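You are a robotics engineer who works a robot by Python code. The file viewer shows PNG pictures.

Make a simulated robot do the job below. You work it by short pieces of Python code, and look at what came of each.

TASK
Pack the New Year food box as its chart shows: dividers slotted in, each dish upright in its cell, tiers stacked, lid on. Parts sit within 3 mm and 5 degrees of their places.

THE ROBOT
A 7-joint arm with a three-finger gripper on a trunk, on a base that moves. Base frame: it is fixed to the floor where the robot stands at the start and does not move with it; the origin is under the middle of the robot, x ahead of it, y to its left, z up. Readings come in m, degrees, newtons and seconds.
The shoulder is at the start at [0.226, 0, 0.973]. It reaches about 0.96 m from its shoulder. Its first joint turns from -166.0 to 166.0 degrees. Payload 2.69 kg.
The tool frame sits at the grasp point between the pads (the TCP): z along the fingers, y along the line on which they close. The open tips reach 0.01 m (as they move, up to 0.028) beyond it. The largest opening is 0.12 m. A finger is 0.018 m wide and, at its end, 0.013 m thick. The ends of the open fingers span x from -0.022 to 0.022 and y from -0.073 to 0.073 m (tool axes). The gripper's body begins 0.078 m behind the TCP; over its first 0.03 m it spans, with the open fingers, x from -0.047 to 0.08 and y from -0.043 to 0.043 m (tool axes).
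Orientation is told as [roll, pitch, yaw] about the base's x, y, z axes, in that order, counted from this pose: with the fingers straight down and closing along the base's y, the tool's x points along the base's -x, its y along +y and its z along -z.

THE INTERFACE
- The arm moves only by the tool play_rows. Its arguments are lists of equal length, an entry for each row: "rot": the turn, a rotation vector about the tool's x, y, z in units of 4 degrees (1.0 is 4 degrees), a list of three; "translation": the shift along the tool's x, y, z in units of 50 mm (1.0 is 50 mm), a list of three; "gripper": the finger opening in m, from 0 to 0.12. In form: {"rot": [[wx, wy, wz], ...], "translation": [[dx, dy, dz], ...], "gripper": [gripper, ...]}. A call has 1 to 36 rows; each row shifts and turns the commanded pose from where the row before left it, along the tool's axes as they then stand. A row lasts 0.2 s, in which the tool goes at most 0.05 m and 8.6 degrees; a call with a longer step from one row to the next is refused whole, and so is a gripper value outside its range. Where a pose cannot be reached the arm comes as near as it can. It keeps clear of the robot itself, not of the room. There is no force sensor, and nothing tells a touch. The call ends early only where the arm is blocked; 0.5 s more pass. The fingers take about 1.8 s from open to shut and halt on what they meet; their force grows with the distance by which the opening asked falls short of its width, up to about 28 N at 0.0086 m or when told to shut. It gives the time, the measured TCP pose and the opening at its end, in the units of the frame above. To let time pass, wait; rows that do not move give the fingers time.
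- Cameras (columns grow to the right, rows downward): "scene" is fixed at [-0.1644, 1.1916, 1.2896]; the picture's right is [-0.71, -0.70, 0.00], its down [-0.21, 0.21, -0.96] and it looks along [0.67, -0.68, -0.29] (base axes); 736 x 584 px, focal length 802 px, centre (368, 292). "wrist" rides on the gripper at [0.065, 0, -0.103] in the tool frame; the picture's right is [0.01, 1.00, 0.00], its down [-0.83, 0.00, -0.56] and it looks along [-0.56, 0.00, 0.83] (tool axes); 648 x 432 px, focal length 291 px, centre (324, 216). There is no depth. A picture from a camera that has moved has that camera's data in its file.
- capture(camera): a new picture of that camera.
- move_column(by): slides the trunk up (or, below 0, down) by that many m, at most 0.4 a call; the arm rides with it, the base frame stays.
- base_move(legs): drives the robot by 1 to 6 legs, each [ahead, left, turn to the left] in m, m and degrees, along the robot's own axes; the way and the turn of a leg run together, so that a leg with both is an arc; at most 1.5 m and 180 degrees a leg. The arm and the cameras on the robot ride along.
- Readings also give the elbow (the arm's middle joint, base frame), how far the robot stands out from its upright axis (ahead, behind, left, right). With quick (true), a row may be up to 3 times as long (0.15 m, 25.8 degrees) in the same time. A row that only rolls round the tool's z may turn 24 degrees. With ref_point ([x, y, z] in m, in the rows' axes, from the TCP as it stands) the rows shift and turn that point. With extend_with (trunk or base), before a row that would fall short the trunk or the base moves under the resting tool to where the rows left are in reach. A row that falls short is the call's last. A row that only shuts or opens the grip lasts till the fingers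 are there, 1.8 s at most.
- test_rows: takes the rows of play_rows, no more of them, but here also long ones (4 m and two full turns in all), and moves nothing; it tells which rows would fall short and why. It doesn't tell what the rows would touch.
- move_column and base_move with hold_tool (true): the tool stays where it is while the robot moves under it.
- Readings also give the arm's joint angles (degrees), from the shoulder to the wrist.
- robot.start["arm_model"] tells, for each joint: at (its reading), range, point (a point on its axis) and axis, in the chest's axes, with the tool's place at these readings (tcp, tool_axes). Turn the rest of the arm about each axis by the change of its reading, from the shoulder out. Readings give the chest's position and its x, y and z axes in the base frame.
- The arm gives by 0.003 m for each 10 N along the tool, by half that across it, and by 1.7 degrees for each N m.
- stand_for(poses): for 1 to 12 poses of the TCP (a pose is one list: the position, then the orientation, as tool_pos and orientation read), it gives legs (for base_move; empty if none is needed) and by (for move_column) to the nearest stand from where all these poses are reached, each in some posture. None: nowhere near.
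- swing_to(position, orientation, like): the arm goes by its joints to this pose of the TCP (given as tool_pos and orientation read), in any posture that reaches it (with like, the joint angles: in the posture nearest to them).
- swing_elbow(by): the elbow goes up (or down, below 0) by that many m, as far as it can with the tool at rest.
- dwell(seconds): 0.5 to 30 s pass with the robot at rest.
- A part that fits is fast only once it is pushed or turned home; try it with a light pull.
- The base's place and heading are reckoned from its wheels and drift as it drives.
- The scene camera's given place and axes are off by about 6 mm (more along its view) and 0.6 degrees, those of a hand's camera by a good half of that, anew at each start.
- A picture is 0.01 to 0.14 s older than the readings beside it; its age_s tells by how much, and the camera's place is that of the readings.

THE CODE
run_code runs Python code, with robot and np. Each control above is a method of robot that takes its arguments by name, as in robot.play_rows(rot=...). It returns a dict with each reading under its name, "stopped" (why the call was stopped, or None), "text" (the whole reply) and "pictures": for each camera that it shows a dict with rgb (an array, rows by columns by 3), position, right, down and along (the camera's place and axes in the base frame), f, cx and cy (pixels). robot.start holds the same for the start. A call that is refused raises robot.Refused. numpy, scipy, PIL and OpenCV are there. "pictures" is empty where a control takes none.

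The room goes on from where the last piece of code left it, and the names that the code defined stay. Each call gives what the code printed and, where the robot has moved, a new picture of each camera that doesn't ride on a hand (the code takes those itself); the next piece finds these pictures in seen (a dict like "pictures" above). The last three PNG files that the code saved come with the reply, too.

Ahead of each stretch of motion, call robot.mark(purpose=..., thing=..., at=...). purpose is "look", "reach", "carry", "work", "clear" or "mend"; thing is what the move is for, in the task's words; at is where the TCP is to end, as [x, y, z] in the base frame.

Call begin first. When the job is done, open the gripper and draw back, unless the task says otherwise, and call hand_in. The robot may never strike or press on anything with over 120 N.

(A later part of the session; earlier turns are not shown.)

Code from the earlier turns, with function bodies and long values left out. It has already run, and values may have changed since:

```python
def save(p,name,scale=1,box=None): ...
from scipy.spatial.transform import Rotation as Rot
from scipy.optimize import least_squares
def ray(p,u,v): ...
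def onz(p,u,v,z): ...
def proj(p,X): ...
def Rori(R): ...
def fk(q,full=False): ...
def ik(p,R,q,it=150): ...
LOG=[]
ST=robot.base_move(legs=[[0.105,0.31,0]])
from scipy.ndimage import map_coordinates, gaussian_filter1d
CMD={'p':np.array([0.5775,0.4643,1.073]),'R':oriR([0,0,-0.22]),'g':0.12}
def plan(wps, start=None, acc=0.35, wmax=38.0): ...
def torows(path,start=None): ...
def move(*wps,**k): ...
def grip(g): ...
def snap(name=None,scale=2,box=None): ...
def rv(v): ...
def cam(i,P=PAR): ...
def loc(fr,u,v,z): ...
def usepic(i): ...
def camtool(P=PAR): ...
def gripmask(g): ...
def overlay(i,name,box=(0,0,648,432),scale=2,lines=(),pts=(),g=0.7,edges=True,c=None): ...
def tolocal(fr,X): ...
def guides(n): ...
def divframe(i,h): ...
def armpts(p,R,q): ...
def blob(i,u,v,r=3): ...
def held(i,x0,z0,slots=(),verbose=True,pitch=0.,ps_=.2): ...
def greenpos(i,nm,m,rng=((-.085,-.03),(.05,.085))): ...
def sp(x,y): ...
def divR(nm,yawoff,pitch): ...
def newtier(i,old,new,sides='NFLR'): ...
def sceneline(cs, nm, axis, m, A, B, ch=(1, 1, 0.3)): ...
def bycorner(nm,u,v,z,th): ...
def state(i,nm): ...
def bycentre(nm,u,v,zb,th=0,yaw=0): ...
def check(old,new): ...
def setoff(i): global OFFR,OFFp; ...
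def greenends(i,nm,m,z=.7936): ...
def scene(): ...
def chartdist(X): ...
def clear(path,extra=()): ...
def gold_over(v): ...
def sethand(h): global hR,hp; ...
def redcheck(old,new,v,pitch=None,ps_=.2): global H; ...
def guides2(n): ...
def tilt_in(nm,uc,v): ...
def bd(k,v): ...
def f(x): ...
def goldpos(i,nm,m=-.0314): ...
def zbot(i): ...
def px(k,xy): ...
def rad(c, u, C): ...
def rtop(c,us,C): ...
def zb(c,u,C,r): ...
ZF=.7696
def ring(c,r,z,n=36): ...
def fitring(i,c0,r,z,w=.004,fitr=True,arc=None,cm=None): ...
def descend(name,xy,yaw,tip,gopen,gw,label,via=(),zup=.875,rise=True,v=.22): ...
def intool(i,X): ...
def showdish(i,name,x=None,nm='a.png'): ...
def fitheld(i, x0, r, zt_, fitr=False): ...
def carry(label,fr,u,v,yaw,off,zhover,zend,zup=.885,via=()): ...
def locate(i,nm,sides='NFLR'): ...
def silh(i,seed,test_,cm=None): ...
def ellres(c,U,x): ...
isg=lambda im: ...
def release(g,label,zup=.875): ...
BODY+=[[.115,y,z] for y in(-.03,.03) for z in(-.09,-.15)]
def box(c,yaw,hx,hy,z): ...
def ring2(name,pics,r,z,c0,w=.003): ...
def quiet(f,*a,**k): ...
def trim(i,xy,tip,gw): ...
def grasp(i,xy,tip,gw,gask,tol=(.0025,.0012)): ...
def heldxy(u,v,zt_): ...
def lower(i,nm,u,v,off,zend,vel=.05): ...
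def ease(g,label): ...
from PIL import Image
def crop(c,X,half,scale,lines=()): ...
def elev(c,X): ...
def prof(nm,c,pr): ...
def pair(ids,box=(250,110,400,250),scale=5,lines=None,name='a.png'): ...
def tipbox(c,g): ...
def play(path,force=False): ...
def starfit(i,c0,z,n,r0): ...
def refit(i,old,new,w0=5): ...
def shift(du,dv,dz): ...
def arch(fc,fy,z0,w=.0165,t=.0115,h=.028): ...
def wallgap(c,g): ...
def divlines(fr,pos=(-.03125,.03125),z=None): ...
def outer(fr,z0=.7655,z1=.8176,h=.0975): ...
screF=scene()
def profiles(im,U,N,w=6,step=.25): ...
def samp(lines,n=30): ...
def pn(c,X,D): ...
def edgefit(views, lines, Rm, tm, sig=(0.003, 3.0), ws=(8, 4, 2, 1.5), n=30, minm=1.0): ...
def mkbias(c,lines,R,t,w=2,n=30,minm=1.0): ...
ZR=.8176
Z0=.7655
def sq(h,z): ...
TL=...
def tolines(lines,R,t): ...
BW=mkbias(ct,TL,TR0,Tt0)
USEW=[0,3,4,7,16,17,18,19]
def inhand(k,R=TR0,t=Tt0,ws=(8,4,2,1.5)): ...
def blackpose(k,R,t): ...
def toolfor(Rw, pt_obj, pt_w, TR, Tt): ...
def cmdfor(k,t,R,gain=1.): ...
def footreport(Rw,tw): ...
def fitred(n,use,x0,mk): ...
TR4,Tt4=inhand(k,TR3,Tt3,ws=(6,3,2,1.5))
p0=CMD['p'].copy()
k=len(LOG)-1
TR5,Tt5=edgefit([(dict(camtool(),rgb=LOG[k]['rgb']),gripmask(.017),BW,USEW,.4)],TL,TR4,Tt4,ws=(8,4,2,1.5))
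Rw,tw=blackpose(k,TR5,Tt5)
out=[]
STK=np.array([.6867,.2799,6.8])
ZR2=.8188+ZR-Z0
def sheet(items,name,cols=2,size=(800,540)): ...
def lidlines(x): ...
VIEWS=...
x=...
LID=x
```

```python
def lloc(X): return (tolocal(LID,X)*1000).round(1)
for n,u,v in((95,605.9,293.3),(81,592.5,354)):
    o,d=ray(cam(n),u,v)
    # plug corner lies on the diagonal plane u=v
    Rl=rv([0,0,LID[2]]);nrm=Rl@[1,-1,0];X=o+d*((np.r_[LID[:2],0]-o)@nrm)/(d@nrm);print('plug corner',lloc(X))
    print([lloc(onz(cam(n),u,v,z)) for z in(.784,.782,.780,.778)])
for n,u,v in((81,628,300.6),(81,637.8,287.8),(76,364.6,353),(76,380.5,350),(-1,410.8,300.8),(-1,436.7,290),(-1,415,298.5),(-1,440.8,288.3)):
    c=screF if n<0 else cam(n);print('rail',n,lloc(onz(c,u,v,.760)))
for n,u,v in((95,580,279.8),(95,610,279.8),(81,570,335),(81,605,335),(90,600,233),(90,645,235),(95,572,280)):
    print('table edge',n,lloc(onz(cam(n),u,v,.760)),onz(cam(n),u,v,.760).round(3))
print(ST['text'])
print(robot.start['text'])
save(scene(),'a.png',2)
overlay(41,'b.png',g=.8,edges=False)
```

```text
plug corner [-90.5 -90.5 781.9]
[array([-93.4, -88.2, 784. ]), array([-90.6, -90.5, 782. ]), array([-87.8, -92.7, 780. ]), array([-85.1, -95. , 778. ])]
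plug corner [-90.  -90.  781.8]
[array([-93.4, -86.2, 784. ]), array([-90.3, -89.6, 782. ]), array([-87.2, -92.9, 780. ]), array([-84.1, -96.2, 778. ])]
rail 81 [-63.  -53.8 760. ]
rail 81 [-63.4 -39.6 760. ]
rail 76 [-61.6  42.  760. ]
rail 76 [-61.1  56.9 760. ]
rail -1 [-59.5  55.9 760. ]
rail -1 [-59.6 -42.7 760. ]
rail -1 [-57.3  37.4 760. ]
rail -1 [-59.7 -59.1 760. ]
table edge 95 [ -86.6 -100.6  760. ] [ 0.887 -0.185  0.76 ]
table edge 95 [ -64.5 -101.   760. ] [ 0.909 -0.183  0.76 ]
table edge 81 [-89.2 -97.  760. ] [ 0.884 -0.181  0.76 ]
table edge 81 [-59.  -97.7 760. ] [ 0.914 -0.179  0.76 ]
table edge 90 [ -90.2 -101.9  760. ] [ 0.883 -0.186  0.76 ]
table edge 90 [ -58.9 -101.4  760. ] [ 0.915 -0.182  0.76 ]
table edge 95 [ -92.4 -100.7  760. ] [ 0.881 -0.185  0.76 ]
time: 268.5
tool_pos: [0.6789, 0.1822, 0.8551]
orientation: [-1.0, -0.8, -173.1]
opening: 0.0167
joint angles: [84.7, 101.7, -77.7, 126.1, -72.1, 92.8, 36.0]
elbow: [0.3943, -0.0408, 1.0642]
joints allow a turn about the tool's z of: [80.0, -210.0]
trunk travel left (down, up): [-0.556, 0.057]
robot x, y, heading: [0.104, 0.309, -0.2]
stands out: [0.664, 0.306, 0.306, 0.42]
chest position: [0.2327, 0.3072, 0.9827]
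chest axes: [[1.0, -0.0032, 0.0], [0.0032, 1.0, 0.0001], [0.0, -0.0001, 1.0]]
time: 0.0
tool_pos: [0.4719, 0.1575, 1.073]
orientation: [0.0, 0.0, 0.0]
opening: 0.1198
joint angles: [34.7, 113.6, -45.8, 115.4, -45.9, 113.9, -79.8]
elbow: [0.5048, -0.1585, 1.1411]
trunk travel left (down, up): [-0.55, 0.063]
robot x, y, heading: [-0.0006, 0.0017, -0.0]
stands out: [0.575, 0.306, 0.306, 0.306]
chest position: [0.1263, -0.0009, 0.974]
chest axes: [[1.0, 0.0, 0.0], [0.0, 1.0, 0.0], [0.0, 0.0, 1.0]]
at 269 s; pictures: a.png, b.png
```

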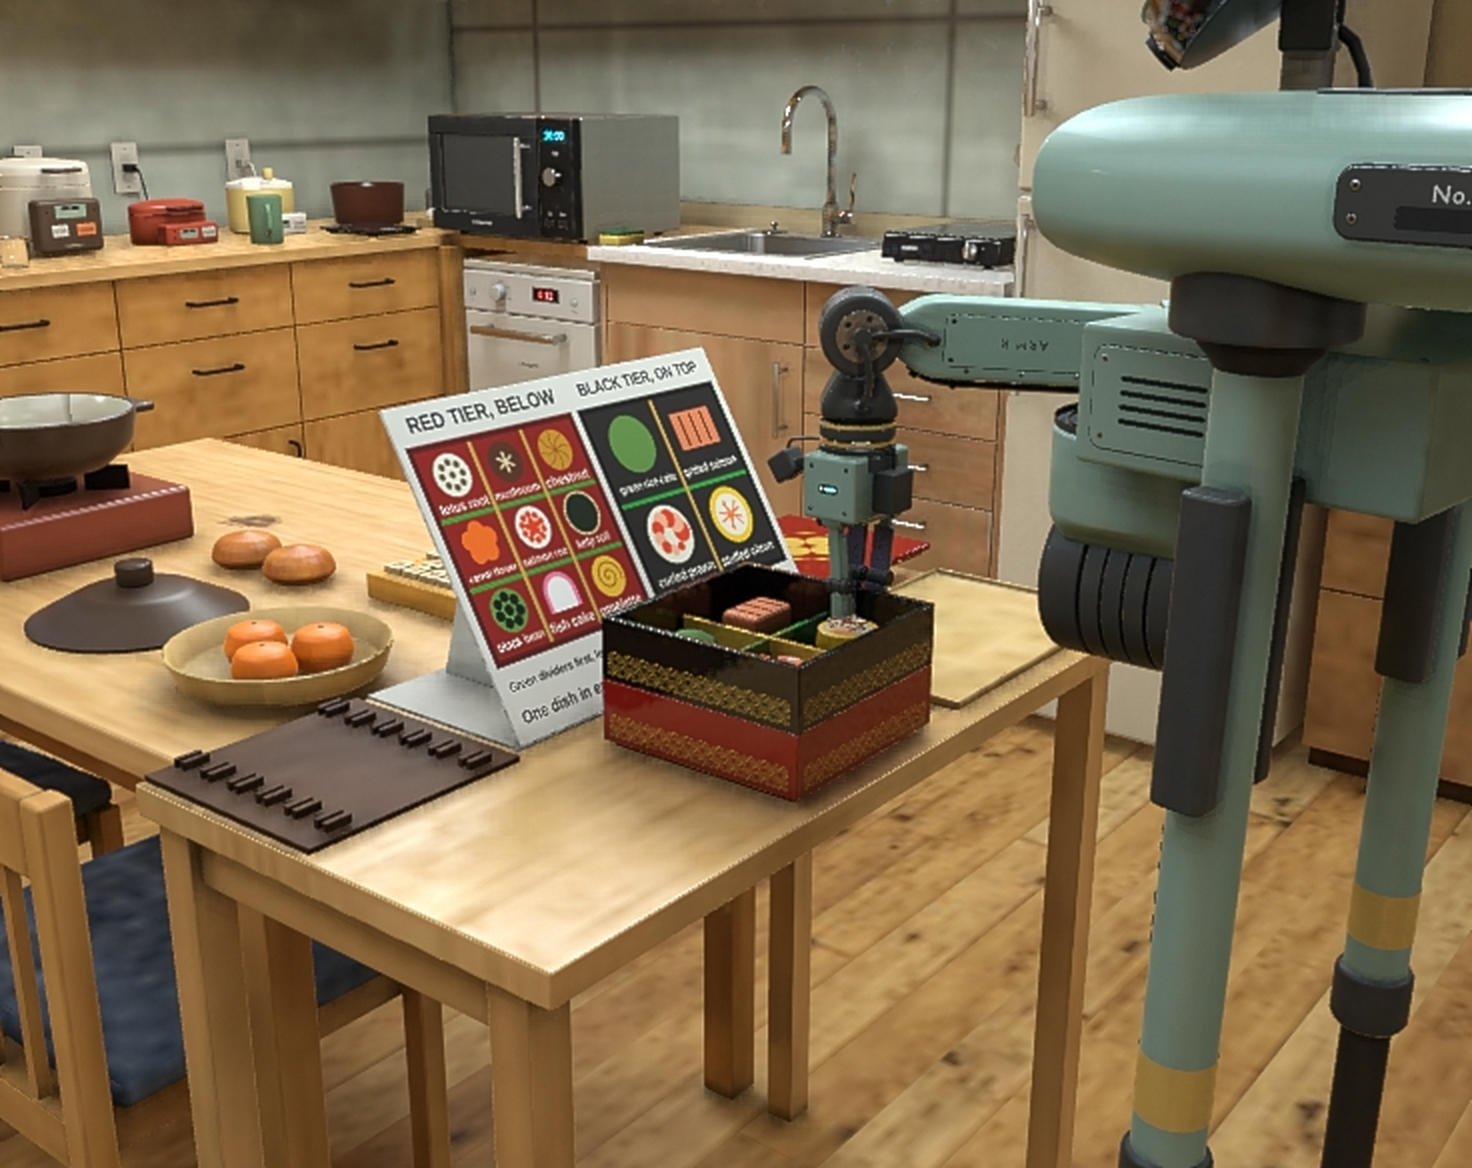

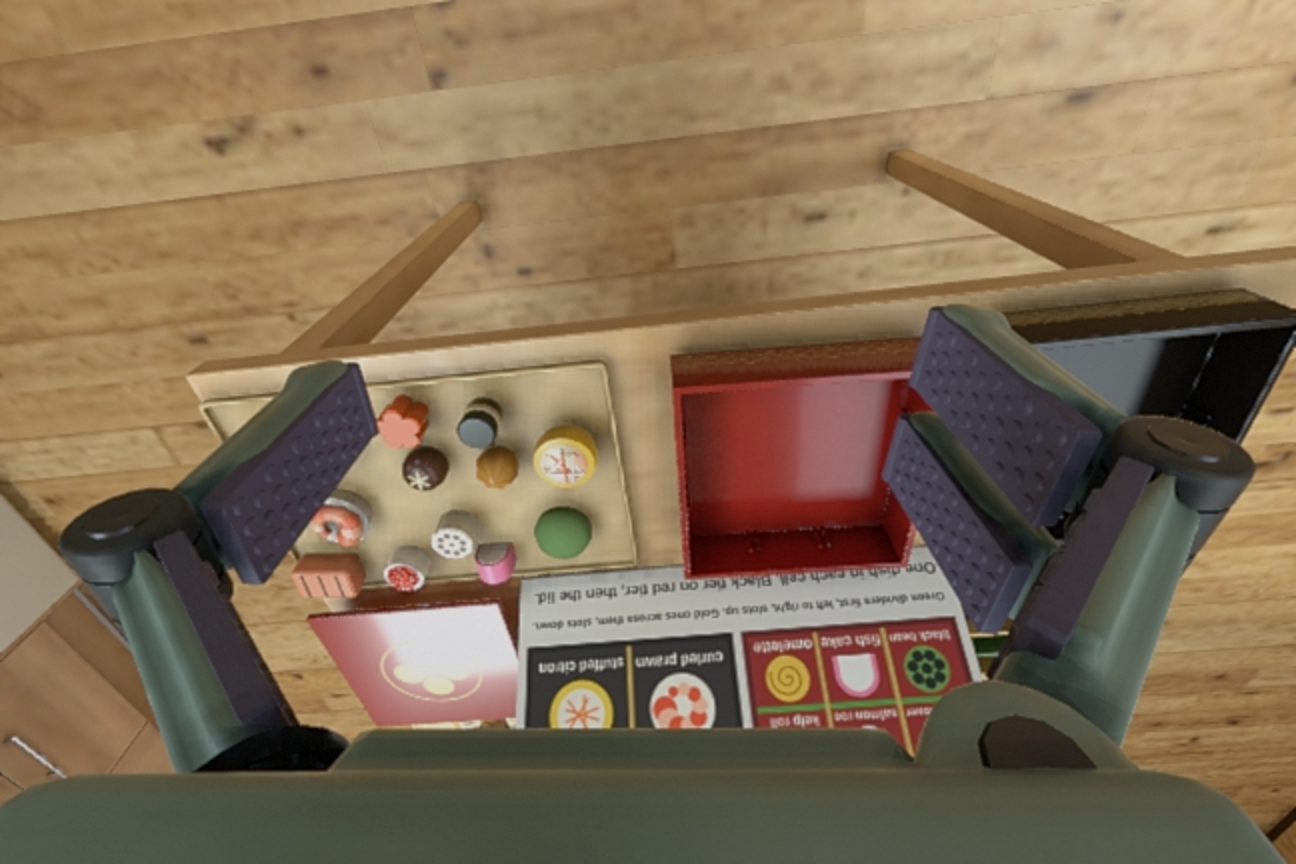

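```python
print(BODY);print(robot.start['arm_model'])
def sideR(yaw,pair_up=True,pitch=0):
    z=rv([0,0,yaw])[:,1];y=np.array([0,0,1.])*(1 if pair_up else -1);R=np.c_[np.cross(y,z),y,z]
    return rv(-pitch*rv([0,0,yaw])[:,0])@R
def L3(fr,u,v,z): return loc(fr,u,v,0)*[1,1,0]+[0,0,z]
for pu in(True,False):
    P=[(L3(LID,0,-.14,.789),sideR(6,pu)),(L3(LID,0,-.09,.789),sideR(6,pu)),(L3(LID,0,-.1,.9),sideR(6,pu)),(L3(STK,0,-.13,.878),sideR(6.8,pu)),(L3(STK,0,-.18,.878),sideR(6.8,pu))]
    print(pu,Rori(P[0][1]),robot.stand_for(poses=[list(map(float,np.r_[p,Rori(R)])) for p,R in P])['text'])
```

```text
[[-0.047, -0.043, -0.078], [-0.047, -0.043, -0.15], [-0.047, 0.043, -0.078], [-0.047, 0.043, -0.15], [0.08, -0.043, -0.078], [0.08, -0.043, -0.15], [0.08, 0.043, -0.078], [0.08, 0.043, -0.15], [0.115, -0.03, -0.09], [0.115, -0.03, -0.15], [0.115, 0.03, -0.09], [0.115, 0.03, -0.15]]
{'at': [34.65, 113.62, -45.82, 115.41, -45.95, 113.87, -79.79], 'range': [[-164.0, 164.0], [-66.0, 124.0], [-147.0, 147.0], [2.0, 147.0], [-164.0, 164.0], [-115.0, 115.0], [-172.0, 172.0]], 'point': [[0.1, 0.0, 0.1], [0.1, 0.0, 0.0], [0.1814, -0.0563, 0.0433], [0.3776, -0.1611, 0.1668], [0.3856, -0.0627, 0.2358], [0.3458, 0.1575, 0.335], [0.3458, 0.1575, 0.265]], 'axis': [[0.0, 0.0, -1.0], [-0.5686, -0.8226, 0.0], [0.7537, -0.521, 0.4007], [-0.6326, -0.4099, 0.6571], [-0.1625, 0.8998, 0.4049], [-0.9841, -0.1777, -0.0001], [0.0001, 0.0002, -1.0]], 'slides': [False, False, False, False, False, False, False], 'tcp': [0.3458, 0.1576, 0.0996], 'tool_axes': [[-1.0, -0.0004, -0.0001], [-0.0004, 1.0, 0.0002], [0.0001, 0.0002, -1.0]]}
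True [90.  0.  6.] legs: [[0.15, -0.6, 0.0]]
by: 0.0
False [ -90.    0. -174.] legs: [[0.15, -0.6, 0.0]]
by: 0.0
at 269 s; pictures: scene
```

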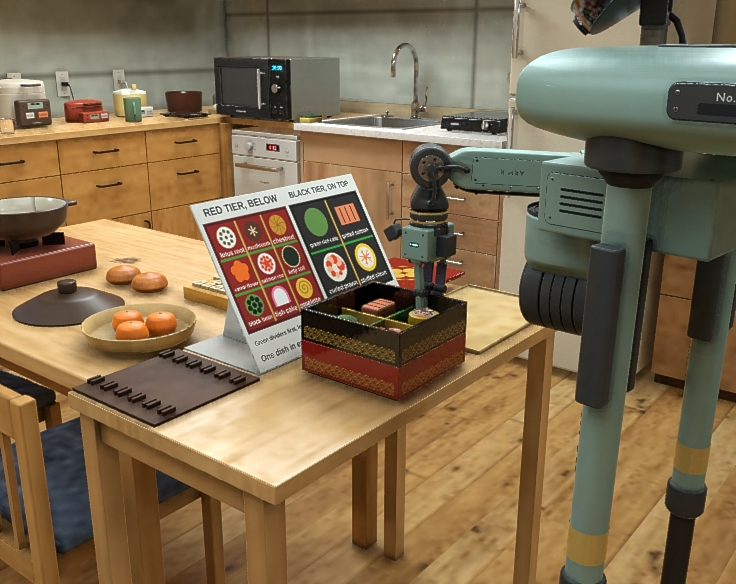

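```python
sc=scene()
for u,v in((1030,715),(1150,745),(1310,762),(1470,802),(1060,1168),(790,1118),(730,1098)): print((u,v),onz(sc,u/2,v/2,0).round(2),end=' ')
print()
B0=np.array([.104,.309,-.2])
def tocur(B,p,R):
    Rd=rv([0,0,B0[2]-B[2]]);return np.r_[B0[:2],0]+Rd@(p-np.r_[B[:2],0]),Rd@R
def fromcur(B,p,R):
    Rd=rv([0,0,B[2]-B0[2]]);return np.r_[B[:2],0]+Rd@(p-np.r_[B0[:2],0]),Rd@R
def keyposes(pu):
    a,b=sideR(6,pu),sideR(6.8,pu)
    return [(L3(LID,0,-.17,.80),a),(L3(LID,0,-.09,.789),a),(L3(LID,0,-.11,.90),a),(L3(LID,-.25,-.11,.905),a),(L3(STK,0,-.13,.905),b),(L3(STK,0,-.13,.878),b),(L3(STK,0,-.18,.878),b),(L3(STK,0,-.18,.95),b)]
up=(CMD['p']+[0,0,.065],CMD['R'])
def simulate(B,pu,n=7,verbose=False):
    ch=np.array(ST['chest position']);q=np.array(ST['joint angles']);K=[up]+[tocur(B,*k_) for k_ in keyposes(pu)];out=[]
    for (p0,Ra),(p1,Rb) in zip(K[:-1],K[1:]):
        w=Rot.from_matrix(Ra.T@Rb).as_rotvec()
        for f in np.linspace(0,1,n+1)[1:]:
            q,e,m=ik(p0+(p1-p0)*f-ch,Ra@Rot.from_rotvec(w*f).as_matrix(),q,26);out.append((e,m,abs(q[5]),fk(q,True)[2][3][2]+ch[2]))
        if verbose: print(q.round(0),fromcur(B,fk(q,True)[2][3]+ch,np.eye(3))[0].round(2))
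    out=np.array(out);return out[:,0].max().round(4),out[:,1].min().round(0),out[:,2].min().round(0),out[:,3].min().round(2)
def trial(B,pu):
    K=[up]+[tocur(B,*k_) for k_ in keyposes(pu)];return robot.test_rows(**torows([(p,R,.03) for p,R in K]))['text'][:200]
for B in([.25,-.29,0],[.2,-.22,0],[.2,-.3,0],[.16,-.22,0],[.2,-.4,0],[.25,-.4,0]):
    for pu in(False,True): print(B,pu,simulate(B,pu),trial(B,pu))
```

```text
(1030, 715) [ 1.6  -1.52  0.  ] (1150, 745) [ 1.33 -1.56  0.  ] (1310, 762) [ 1.06 -1.7   0.  ] (1470, 802) [ 0.77 -1.74  0.  ] (1060, 1168) [ 0.72 -0.29  0.  ] (790, 1118) [ 1.03 -0.13  0.  ] (730, 1098) [ 1.11 -0.11  0.  ] 
[0.25, -0.29, 0] False (np.float64(0.0), np.float64(0.0), np.float64(6.0), np.float64(0.78)) every row is in reach
[0.25, -0.29, 0] True (np.float64(0.0), np.float64(0.0), np.float64(51.0), np.float64(0.62)) every row is in reach
[0.2, -0.22, 0] False (np.float64(0.0), np.float64(8.0), np.float64(8.0), np.float64(0.82)) every row is in reach
[0.2, -0.22, 0] True (np.float64(0.0028), np.float64(0.0), np.float64(57.0), np.float64(0.64)) every row is in reach
[0.2, -0.3, 0] False (np.float64(0.0), np.float64(9.0), np.float64(0.0), np.float64(0.79)) every row is in reach
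[0.2, -0.3, 0] True (np.float64(0.0), np.float64(2.0), np.float64(50.0), np.float64(0.63)) every row is in reach
[0.16, -0.22, 0] False (np.float64(0.0), np.float64(15.0), np.float64(15.0), np.float64(0.82)) every row is in reach
[0.16, -0.22, 0] True (np.float64(0.0215), np.float64(0.0), np.float64(56.0), np.float64(0.65)) every row is in reach
[0.2, -0.4, 0] False (np.float64(0.0), np.float64(10.0), np.float64(6.0), np.float64(0.78)) every row is in reach
[0.2, -0.4, 0] True (np.float64(0.0), np.float64(3.0), np.float64(39.0), np.float64(0.63)) every row is in reach
[0.25, -0.4, 0] False (np.float64(0.0), np.float64(1.0), np.float64(15.0), np.float64(0.7)) every row is in reach
[0.25, -0.4, 0] True (np.float64(0.0), np.float64(1.0), np.float64(39.0), np.float64(0.62)) every row is in reach
at 269 s; pictures: scene
```

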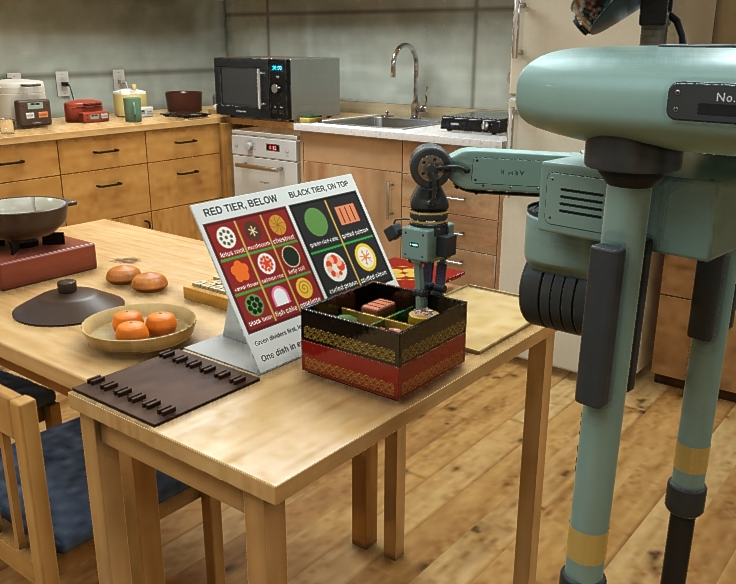

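```python
print(simulate([.18,-.24,0],False,verbose=True),trial([.18,-.24,0],False))
p0=CMD['p'].copy()
robot.mark(purpose='clear',thing='black tier',at=(p0+[0,0,.07]).tolist())
move(dict(p=p0+[0,.001,.03],v=.07,r=.01),dict(p=p0+[0,.001,.07],o=[0,0,-173.2],v=.1))
snap();i=len(LOG)-1;usepic(i)
Rs,ts=edgefit([(cam(i),gripmask(.017),None,[0,3,4,7],.5)],TL,rv([0,0,6.8]),np.array([.6867,.2799,.0533]),sig=(.001,.2),ws=(3,2,1.5))
print(ts,Rot.from_matrix(Rs).as_euler('ZYX',degrees=True))
SB=np.array([ts[0],ts[1],Rot.from_matrix(Rs).as_euler('ZYX',degrees=True)[0]]);dzs=ts[2]
ln=tolines(TL[:8],Rs,ts)+ring(loc(SB,-.0468,-.0468,0),.025,ZF+dzs+.0281)+ring(loc(SB,-.0468,.0468,0),.027,ZF+dzs+.0166)+ring(loc(SB,.0468,.0468,0),.0252,ZF+dzs+.015)+tolines([((.0468+a*.017,-.0468+b*.025,ZF+.0262),(.0468+c_*.017,-.0468+d_*.025,ZF+.0262)) for a,b,c_,d_ in((-1,-1,-1,1),(-1,1,1,1),(1,1,1,-1),(1,-1,-1,-1))],Rs,ts)
overlay(i,'a.png',lines=ln,g=.7,edges=False)
sc=scene();overlay(0,'b.png',box=(240,240,500,420),scale=5,c=sc,edges=False,g=.7)
```

```text
[ 50.  64. -76.  57. -29.  92.  -3.] [ 0.64 -0.47  0.84]
[ 50.  62. -80.  67. -29.  81.  -2.] [ 0.64 -0.46  0.82]
[ 52.  71. -76.  73. -24.  79.   7.] [ 0.65 -0.49  0.87]
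[ 95.  63. -88. 123. -28.  72.  17.] [ 0.42 -0.56  0.82]
[ 41.  74. -96. 130. -54.  10.  38.] [ 0.69 -0.44  0.88]
[ 42.  69. -99. 129. -56.  12.  35.] [ 0.68 -0.44  0.85]
[ 53.  64. -98. 131. -55.  21.  32.] [ 0.63 -0.47  0.82]
[ 49.  74. -89. 134. -53.  18.  43.] [ 0.66 -0.48  0.88]
(np.float64(0.0), np.float64(12.0), np.float64(10.0), np.float64(0.81)) every row is in reach
t 270.3 rows 6 pos [0.679, 0.1849, 0.9262] [-0.5, -0.1, -173.0] open 0.0167 | err mm [-0.1 -0.1  1.2] deg [0.48 0.16 0.2 ] | q [84.6, 107.0, -68.2, 121.2, -63.5, 98.6, 34.8] chest z 0.9735
pic 118
n [84] inl 72 dx [-1.1  1.3 -0.1] [ 0.03 -0.06  0.01] sd [0.91 0.13 0.97 0.14 0.22 0.07]
[0.6864 0.2816 0.0532] [ 6.8068 -0.0605  0.0224]
at 270 s; pictures: scene, a.png, b.png
```

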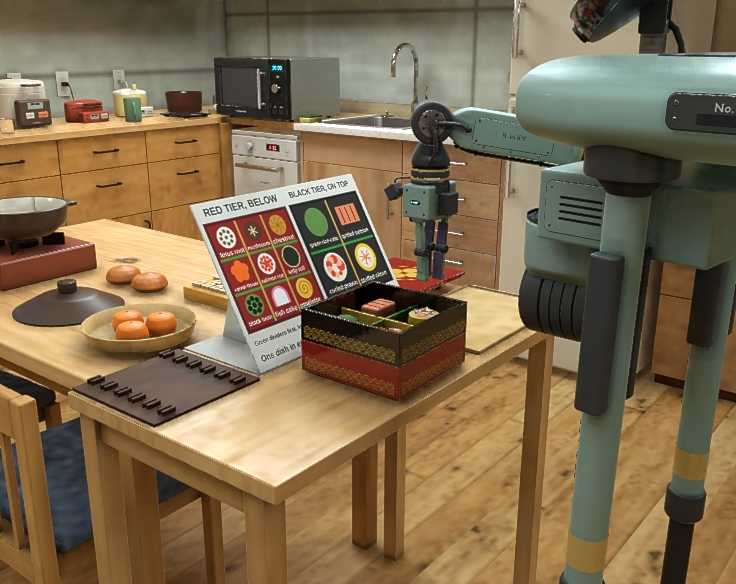

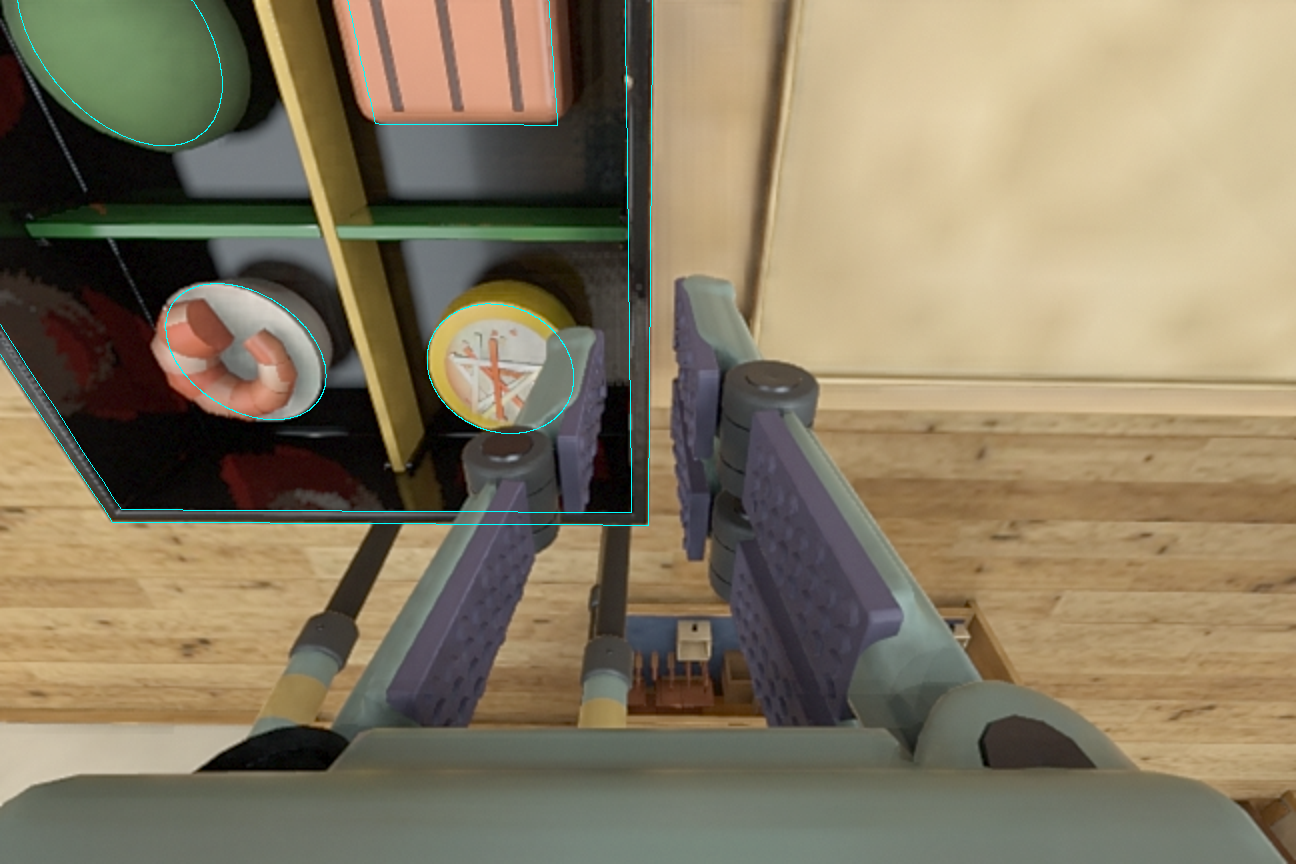

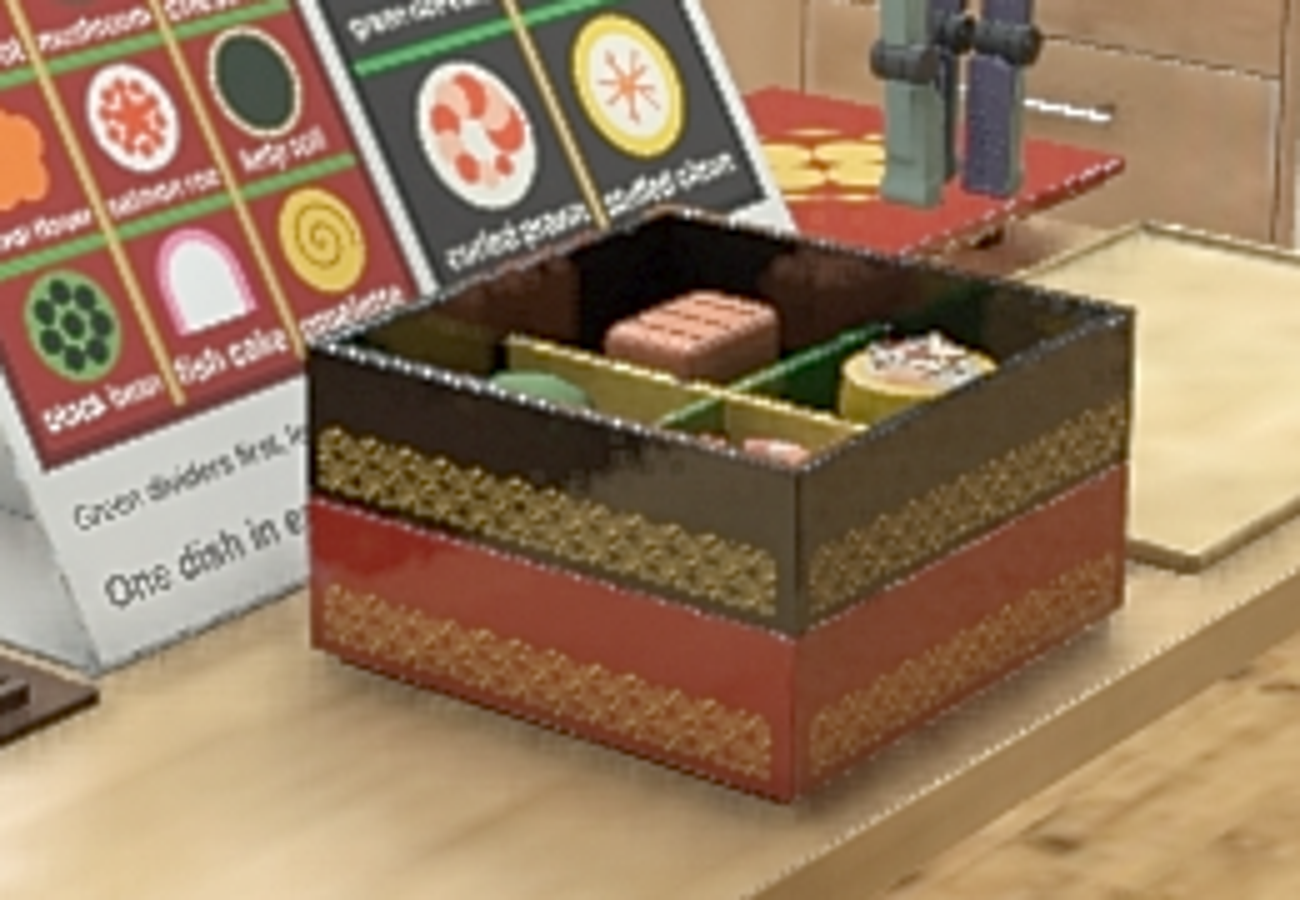

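```python
STK=np.array([.6866,.2805,6.8])
PICK=L3(LID,0,-.0915,.789)
robot.mark(purpose='reach',thing='lid',at=PICK.tolist())
b0=np.array(ST['robot x, y, heading']);tp0=np.array(ST['tool_pos']);to0=ST['orientation'];ch0=np.array(ST['chest position']);ca0=np.array(ST['chest axes']).T
ST=robot.base_move(legs=[[.078,-.55,0]]);print(ST['text'])
b1=np.array(ST['robot x, y, heading']);ch1=np.array(ST['chest position']);ca1=np.array(ST['chest axes']).T
Rd=ca1@ca0.T;ang=np.degrees(np.arctan2(Rd[1,0],Rd[0,0]));Rd=rv([0,0,ang])
CMD['p']=np.r_[ch1[:2],0]+Rd@(CMD['p']-np.r_[ch0[:2],0]);CMD['R']=Rd@CMD['R']
print(ang,CMD['p'],Rori(CMD['R']),(np.array(ST['tool_pos'])-CMD['p'])*1000)
snap();i=len(LOG)-1;usepic(i);overlay(i,'a.png',lines=lidlines(LID),g=.8,edges=False)
```

```text
time: 275.1
tool_pos: [0.749, -0.3675, 0.9259]
orientation: [-0.4, -0.2, -173.3]
opening: 0.0167
joint angles: [84.6, 107.0, -68.2, 121.2, -63.5, 98.6, 34.8]
elbow: [0.4618, -0.5823, 1.0874]
trunk travel left (down, up): [-0.551, 0.062]
robot x, y, heading: [0.1756, -0.2432, -0.5]
stands out: [0.662, 0.306, 0.306, 0.411]
chest position: [0.3009, -0.2422, 0.973]
chest axes: [[1.0, -0.0088, 0.0002], [0.0088, 1.0, 0.0001], [-0.0002, -0.0001, 1.0]]
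-0.32084397654033436 [ 0.7472 -0.3656  0.925 ] [   0.        0.     -173.5208] [ 1.7777 -1.8808  0.8559]
pic 119
at 275 s; pictures: scene, a.png
```

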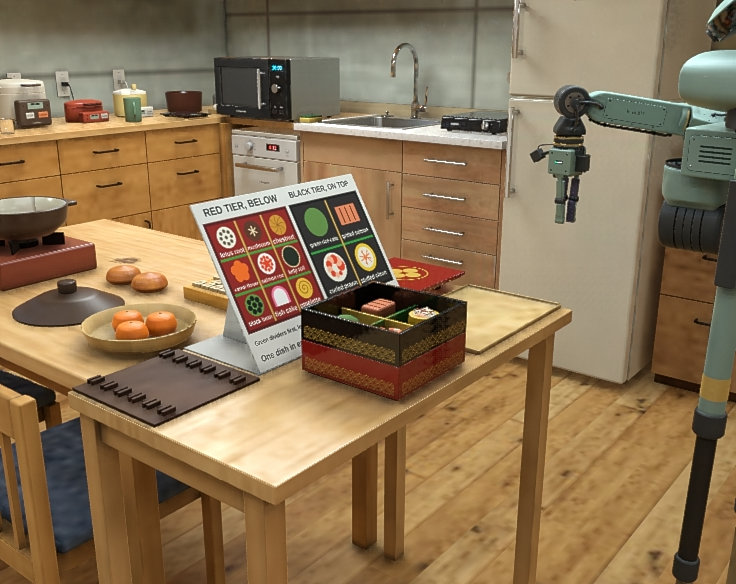

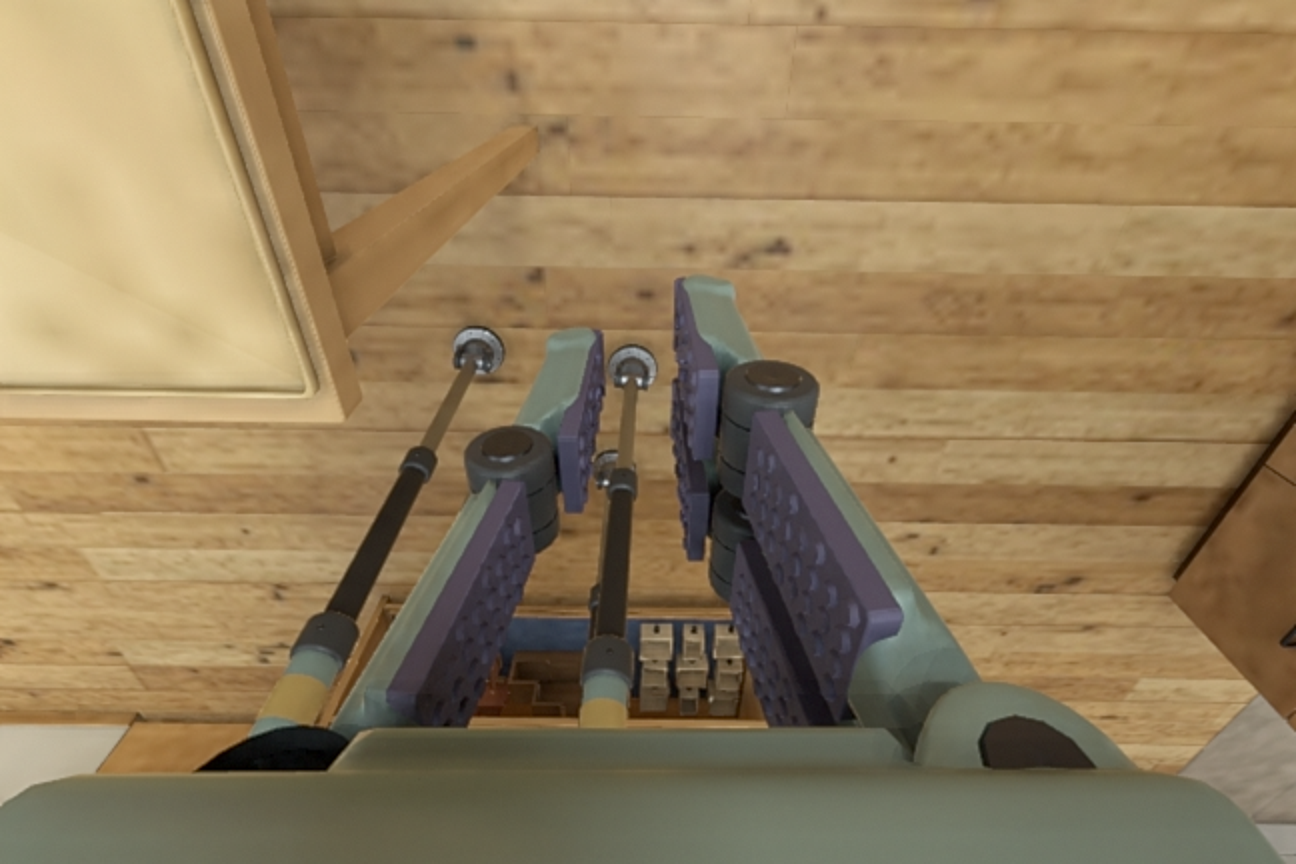

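```python
Rp=sideR(LID[2],False)
pa=plan([dict(p=L3(LID,0,-.165,.822),R=Rp,g=.027,v=.18)])
pa=[(p,R,.0167 if q<3 else .027) for q,(p,R,g) in enumerate(pa)]
print(len(pa),robot.test_rows(**torows(pa+[(L3(LID,0,-.13,.789),Rp,.027),(PICK,Rp,.027)]))['text'])
play(pa);print(ST['elbow'])
snap();i=len(LOG)-1;usepic(i)
CH=[np.array(x) for x in((0.81,0.446,0.764),(0.96,0.462,1.025),(1.004,0.046,1.025),(0.853,0.03,.764))]
def lidmodel(): return sq(.097,.7963)+sq(.097,.7881)+sq(.0902,.782)+[([a*.097,b*.097,.7881],[a*.097,b*.097,.7963]) for a,b in((-1,-1),(-1,1),(1,1),(1,-1))]
LM=lidmodel()
overlay(i,'a.png',lines=tolines(LM,rv([0,0,LID[2]]),np.r_[LID[:2],0])+outer(STK,z1=.8708)+[(CH[q],CH[(q+1)%4]) for q in range(4)],g=.8,edges=False)
overlay(i,'b.png',box=(224,0,448,360),scale=4,g=.6,edges=False)
```

```text
14 every row is in reach
t 278.4 rows 14 pos [0.98, -0.2396, 0.8233] [-90.5, -0.3, -173.7] open 0.027 | err mm [ 0.2 -0.1  1.3] deg [0.46 0.35 0.29] | q [47.9, 63.5, -68.3, 58.0, -33.1, 92.5, 2.9] chest z 0.9729
[0.6439, -0.4643, 0.8237]
pic 120
at 278 s; pictures: scene, a.png, b.png
```

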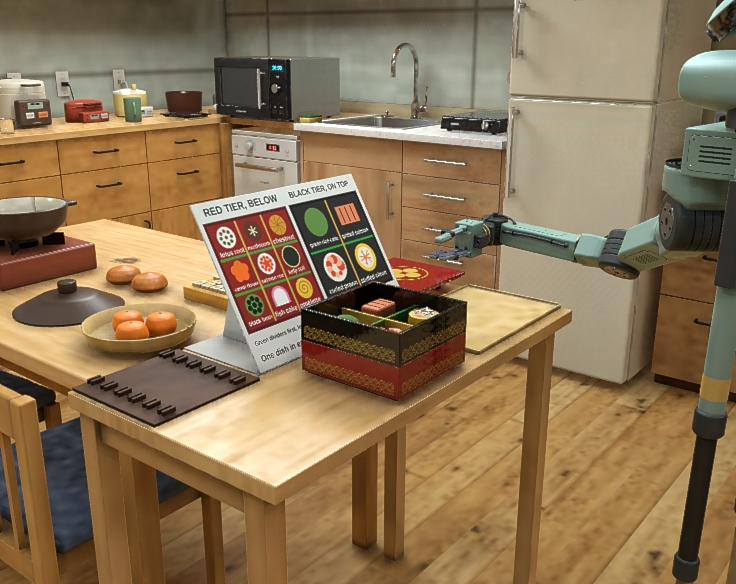

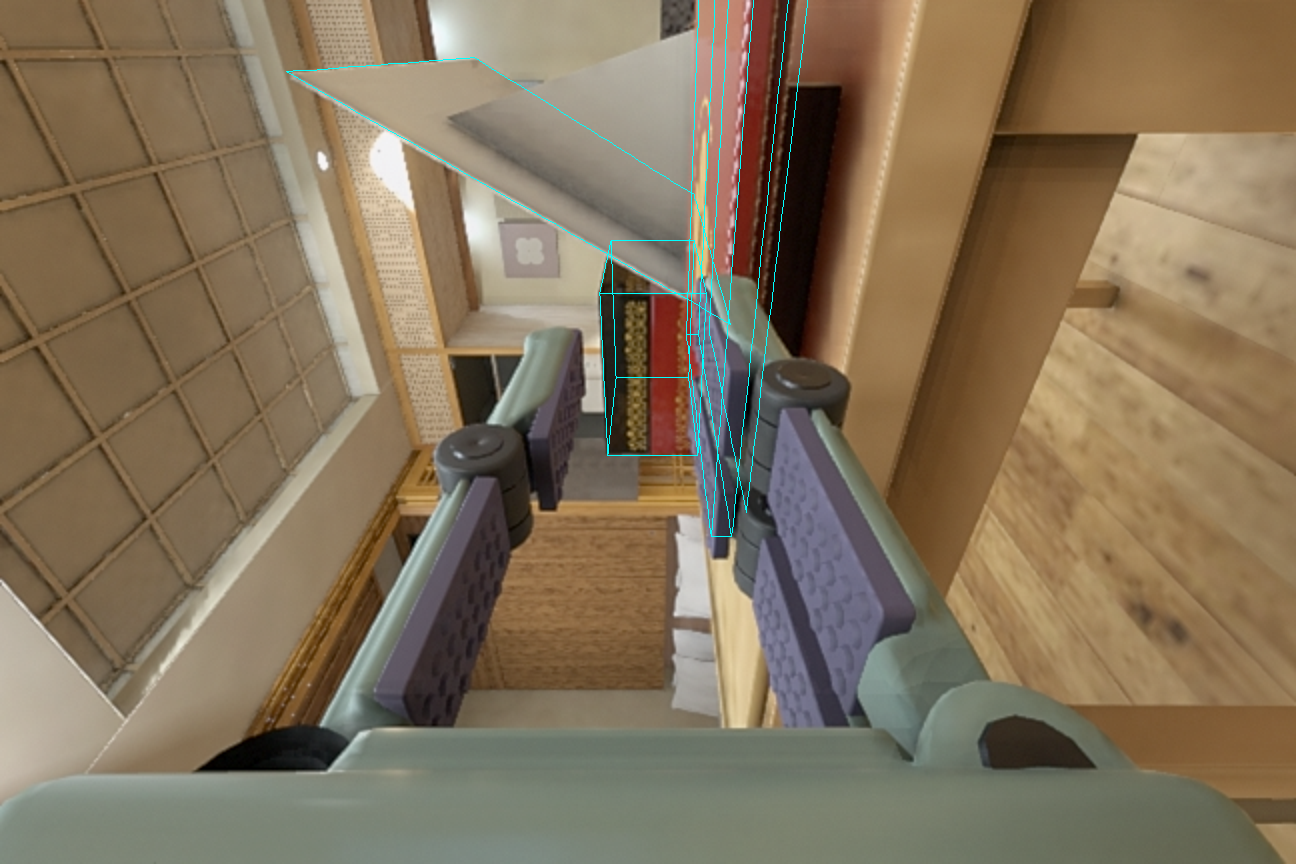

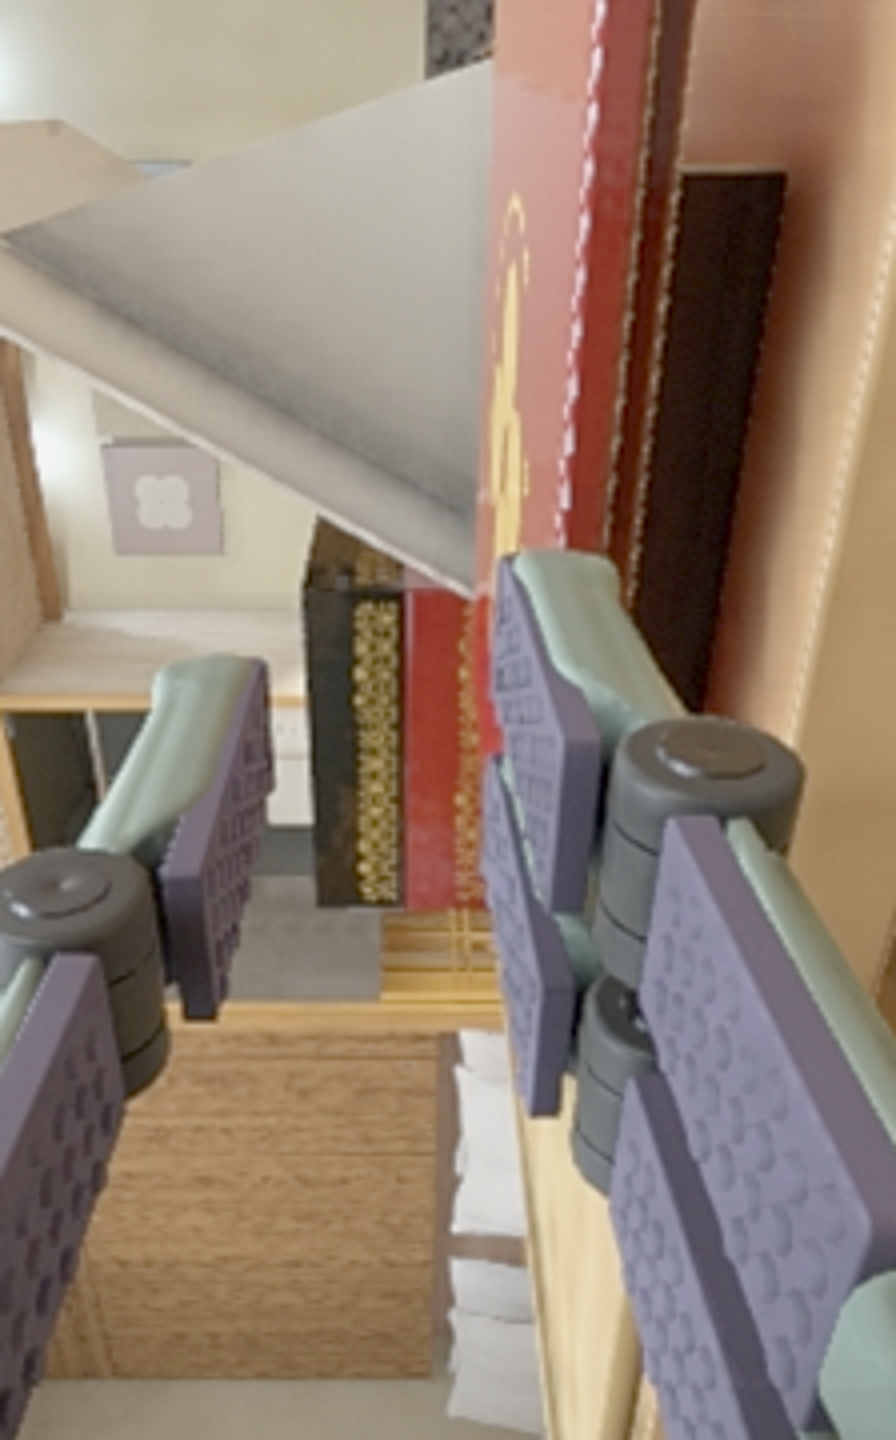

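```python
c=cam(i);print(c['t'],Rori(c['R']),c['position'])
im=np.asarray(c['rgb']).astype(float)
# brightness profile down the lid's side, at several u, in the plane v=-0.097 (plate) and others
def zprof(c,fr,v,us,zs):
    im=np.asarray(c['rgb']).astype(float);out=0
    for u in us:
        U=proj(c,np.array([L3(fr,u,v,z) for z in zs]));out=out+np.stack([map_coordinates(im[...,q],[U[:,1]-.5,U[:,0]-.5],order=1) for q in range(3)],1)
    return out/len(us)
zs=np.arange(.803,.745,-.0005);pr=zprof(c,LID,-.097,np.linspace(.02,.05,30),zs)
print(' '.join('%.1f:%d,%d'%(z*1000,a[0],a[1]) for z,a in zip(zs,pr)))
overlay(i,'b.png',box=(330,20,480,130),scale=9,g=.6,edges=False,lines=tolines([LM[q] for q in(1,3,7,11)],rv([0,0,LID[2]]),np.r_[LID[:2],0])+[(L3(LID,-.06,-.057,.76),L3(LID,.062,-.057,.76)),(L3(LID,.062,-.057,.782),L3(LID,.062,-.057,.76)),(L3(LID,-.1,-.1,.76),L3(LID,.1,-.1,.76))])
overlay(i,'a.png',box=(280,100,380,240),scale=8,g=.6,edges=False,lines=outer(STK,z1=.8708)+outer(STK,z0=.8182,z1=.8708))
```

```text
[ 0.9803 -0.2392  0.8232] [ -90.5449   -0.3109 -173.7524] [ 1.0567 -0.3342  0.8204]
803.0:168,107 802.5:166,103 802.0:165,101 801.5:166,100 801.0:166,100 800.5:166,100 800.0:166,99 799.5:166,98 799.0:164,97 798.5:166,101 798.0:182,120 797.5:177,115 797.0:144,79 796.5:107,37 796.0:90,18 795.5:92,19 795.0:92,20 794.5:93,20 794.0:92,19 793.5:92,19 793.0:91,20 792.5:88,22 792.0:81,23 791.5:76,28 791.0:82,44 790.5:72,41 790.0:42,15 789.5:31,4 789.0:33,5 788.5:35,5 788.0:36,5 787.5:39,8 787.0:52,21 786.5:67,38 786.0:62,38 785.5:33,15 785.0:16,3 784.5:14,4 784.0:14,4 783.5:14,4 783.0:14,4 782.5:13,4 782.0:13,4 781.5:12,4 781.0:11,3 780.5:11,3 780.0:10,3 779.5:9,3 779.0:9,3 778.5:8,2 778.0:8,2 777.5:8,2 777.0:9,3 776.5:9,3 776.0:9,3 775.5:9,3 775.0:8,3 774.5:7,2 774.0:6,2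 773.5:6,1 773.0:7,0 772.5:13,2 772.0:24,7 771.5:30,8 771.0:35,9 770.5:38,11 770.0:40,13 769.5:44,15 769.0:48,19 768.5:52,23 768.0:57,27 767.5:63,32 767.0:70,39 766.5:78,46 766.0:87,54 765.5:97,63 765.0:108,73 764.5:120,84 764.0:131,93 763.5:139,101 763.0:145,106 762.5:150,111 762.0:155,115 761.5:159,119 761.0:165,124 760.5:171,128 760.0:175,133 759.5:179,138 759.0:187,147 758.5:193,157 758.0:196,162 757.5:199,165 757.0:184,149 756.5:169,134 756.0:158,122 755.5:146,109 755.0:139,102 754.5:139,102 754.0:139,102 753.5:140,103 753.0:140,103 752.5:140,103 752.0:140,103 751.5:140,103 751.0:140,103 750.5:140,103 750.0:141,103 749.5:141,104 749.0:141,103 748.5:141,104 748.0:141,104 747.5:141,103 747.0:140,103 746.5:140,103 746.0:140,103 745.5:140,103 745.0:140,103
at 278 s; pictures: b.png, a.png
```

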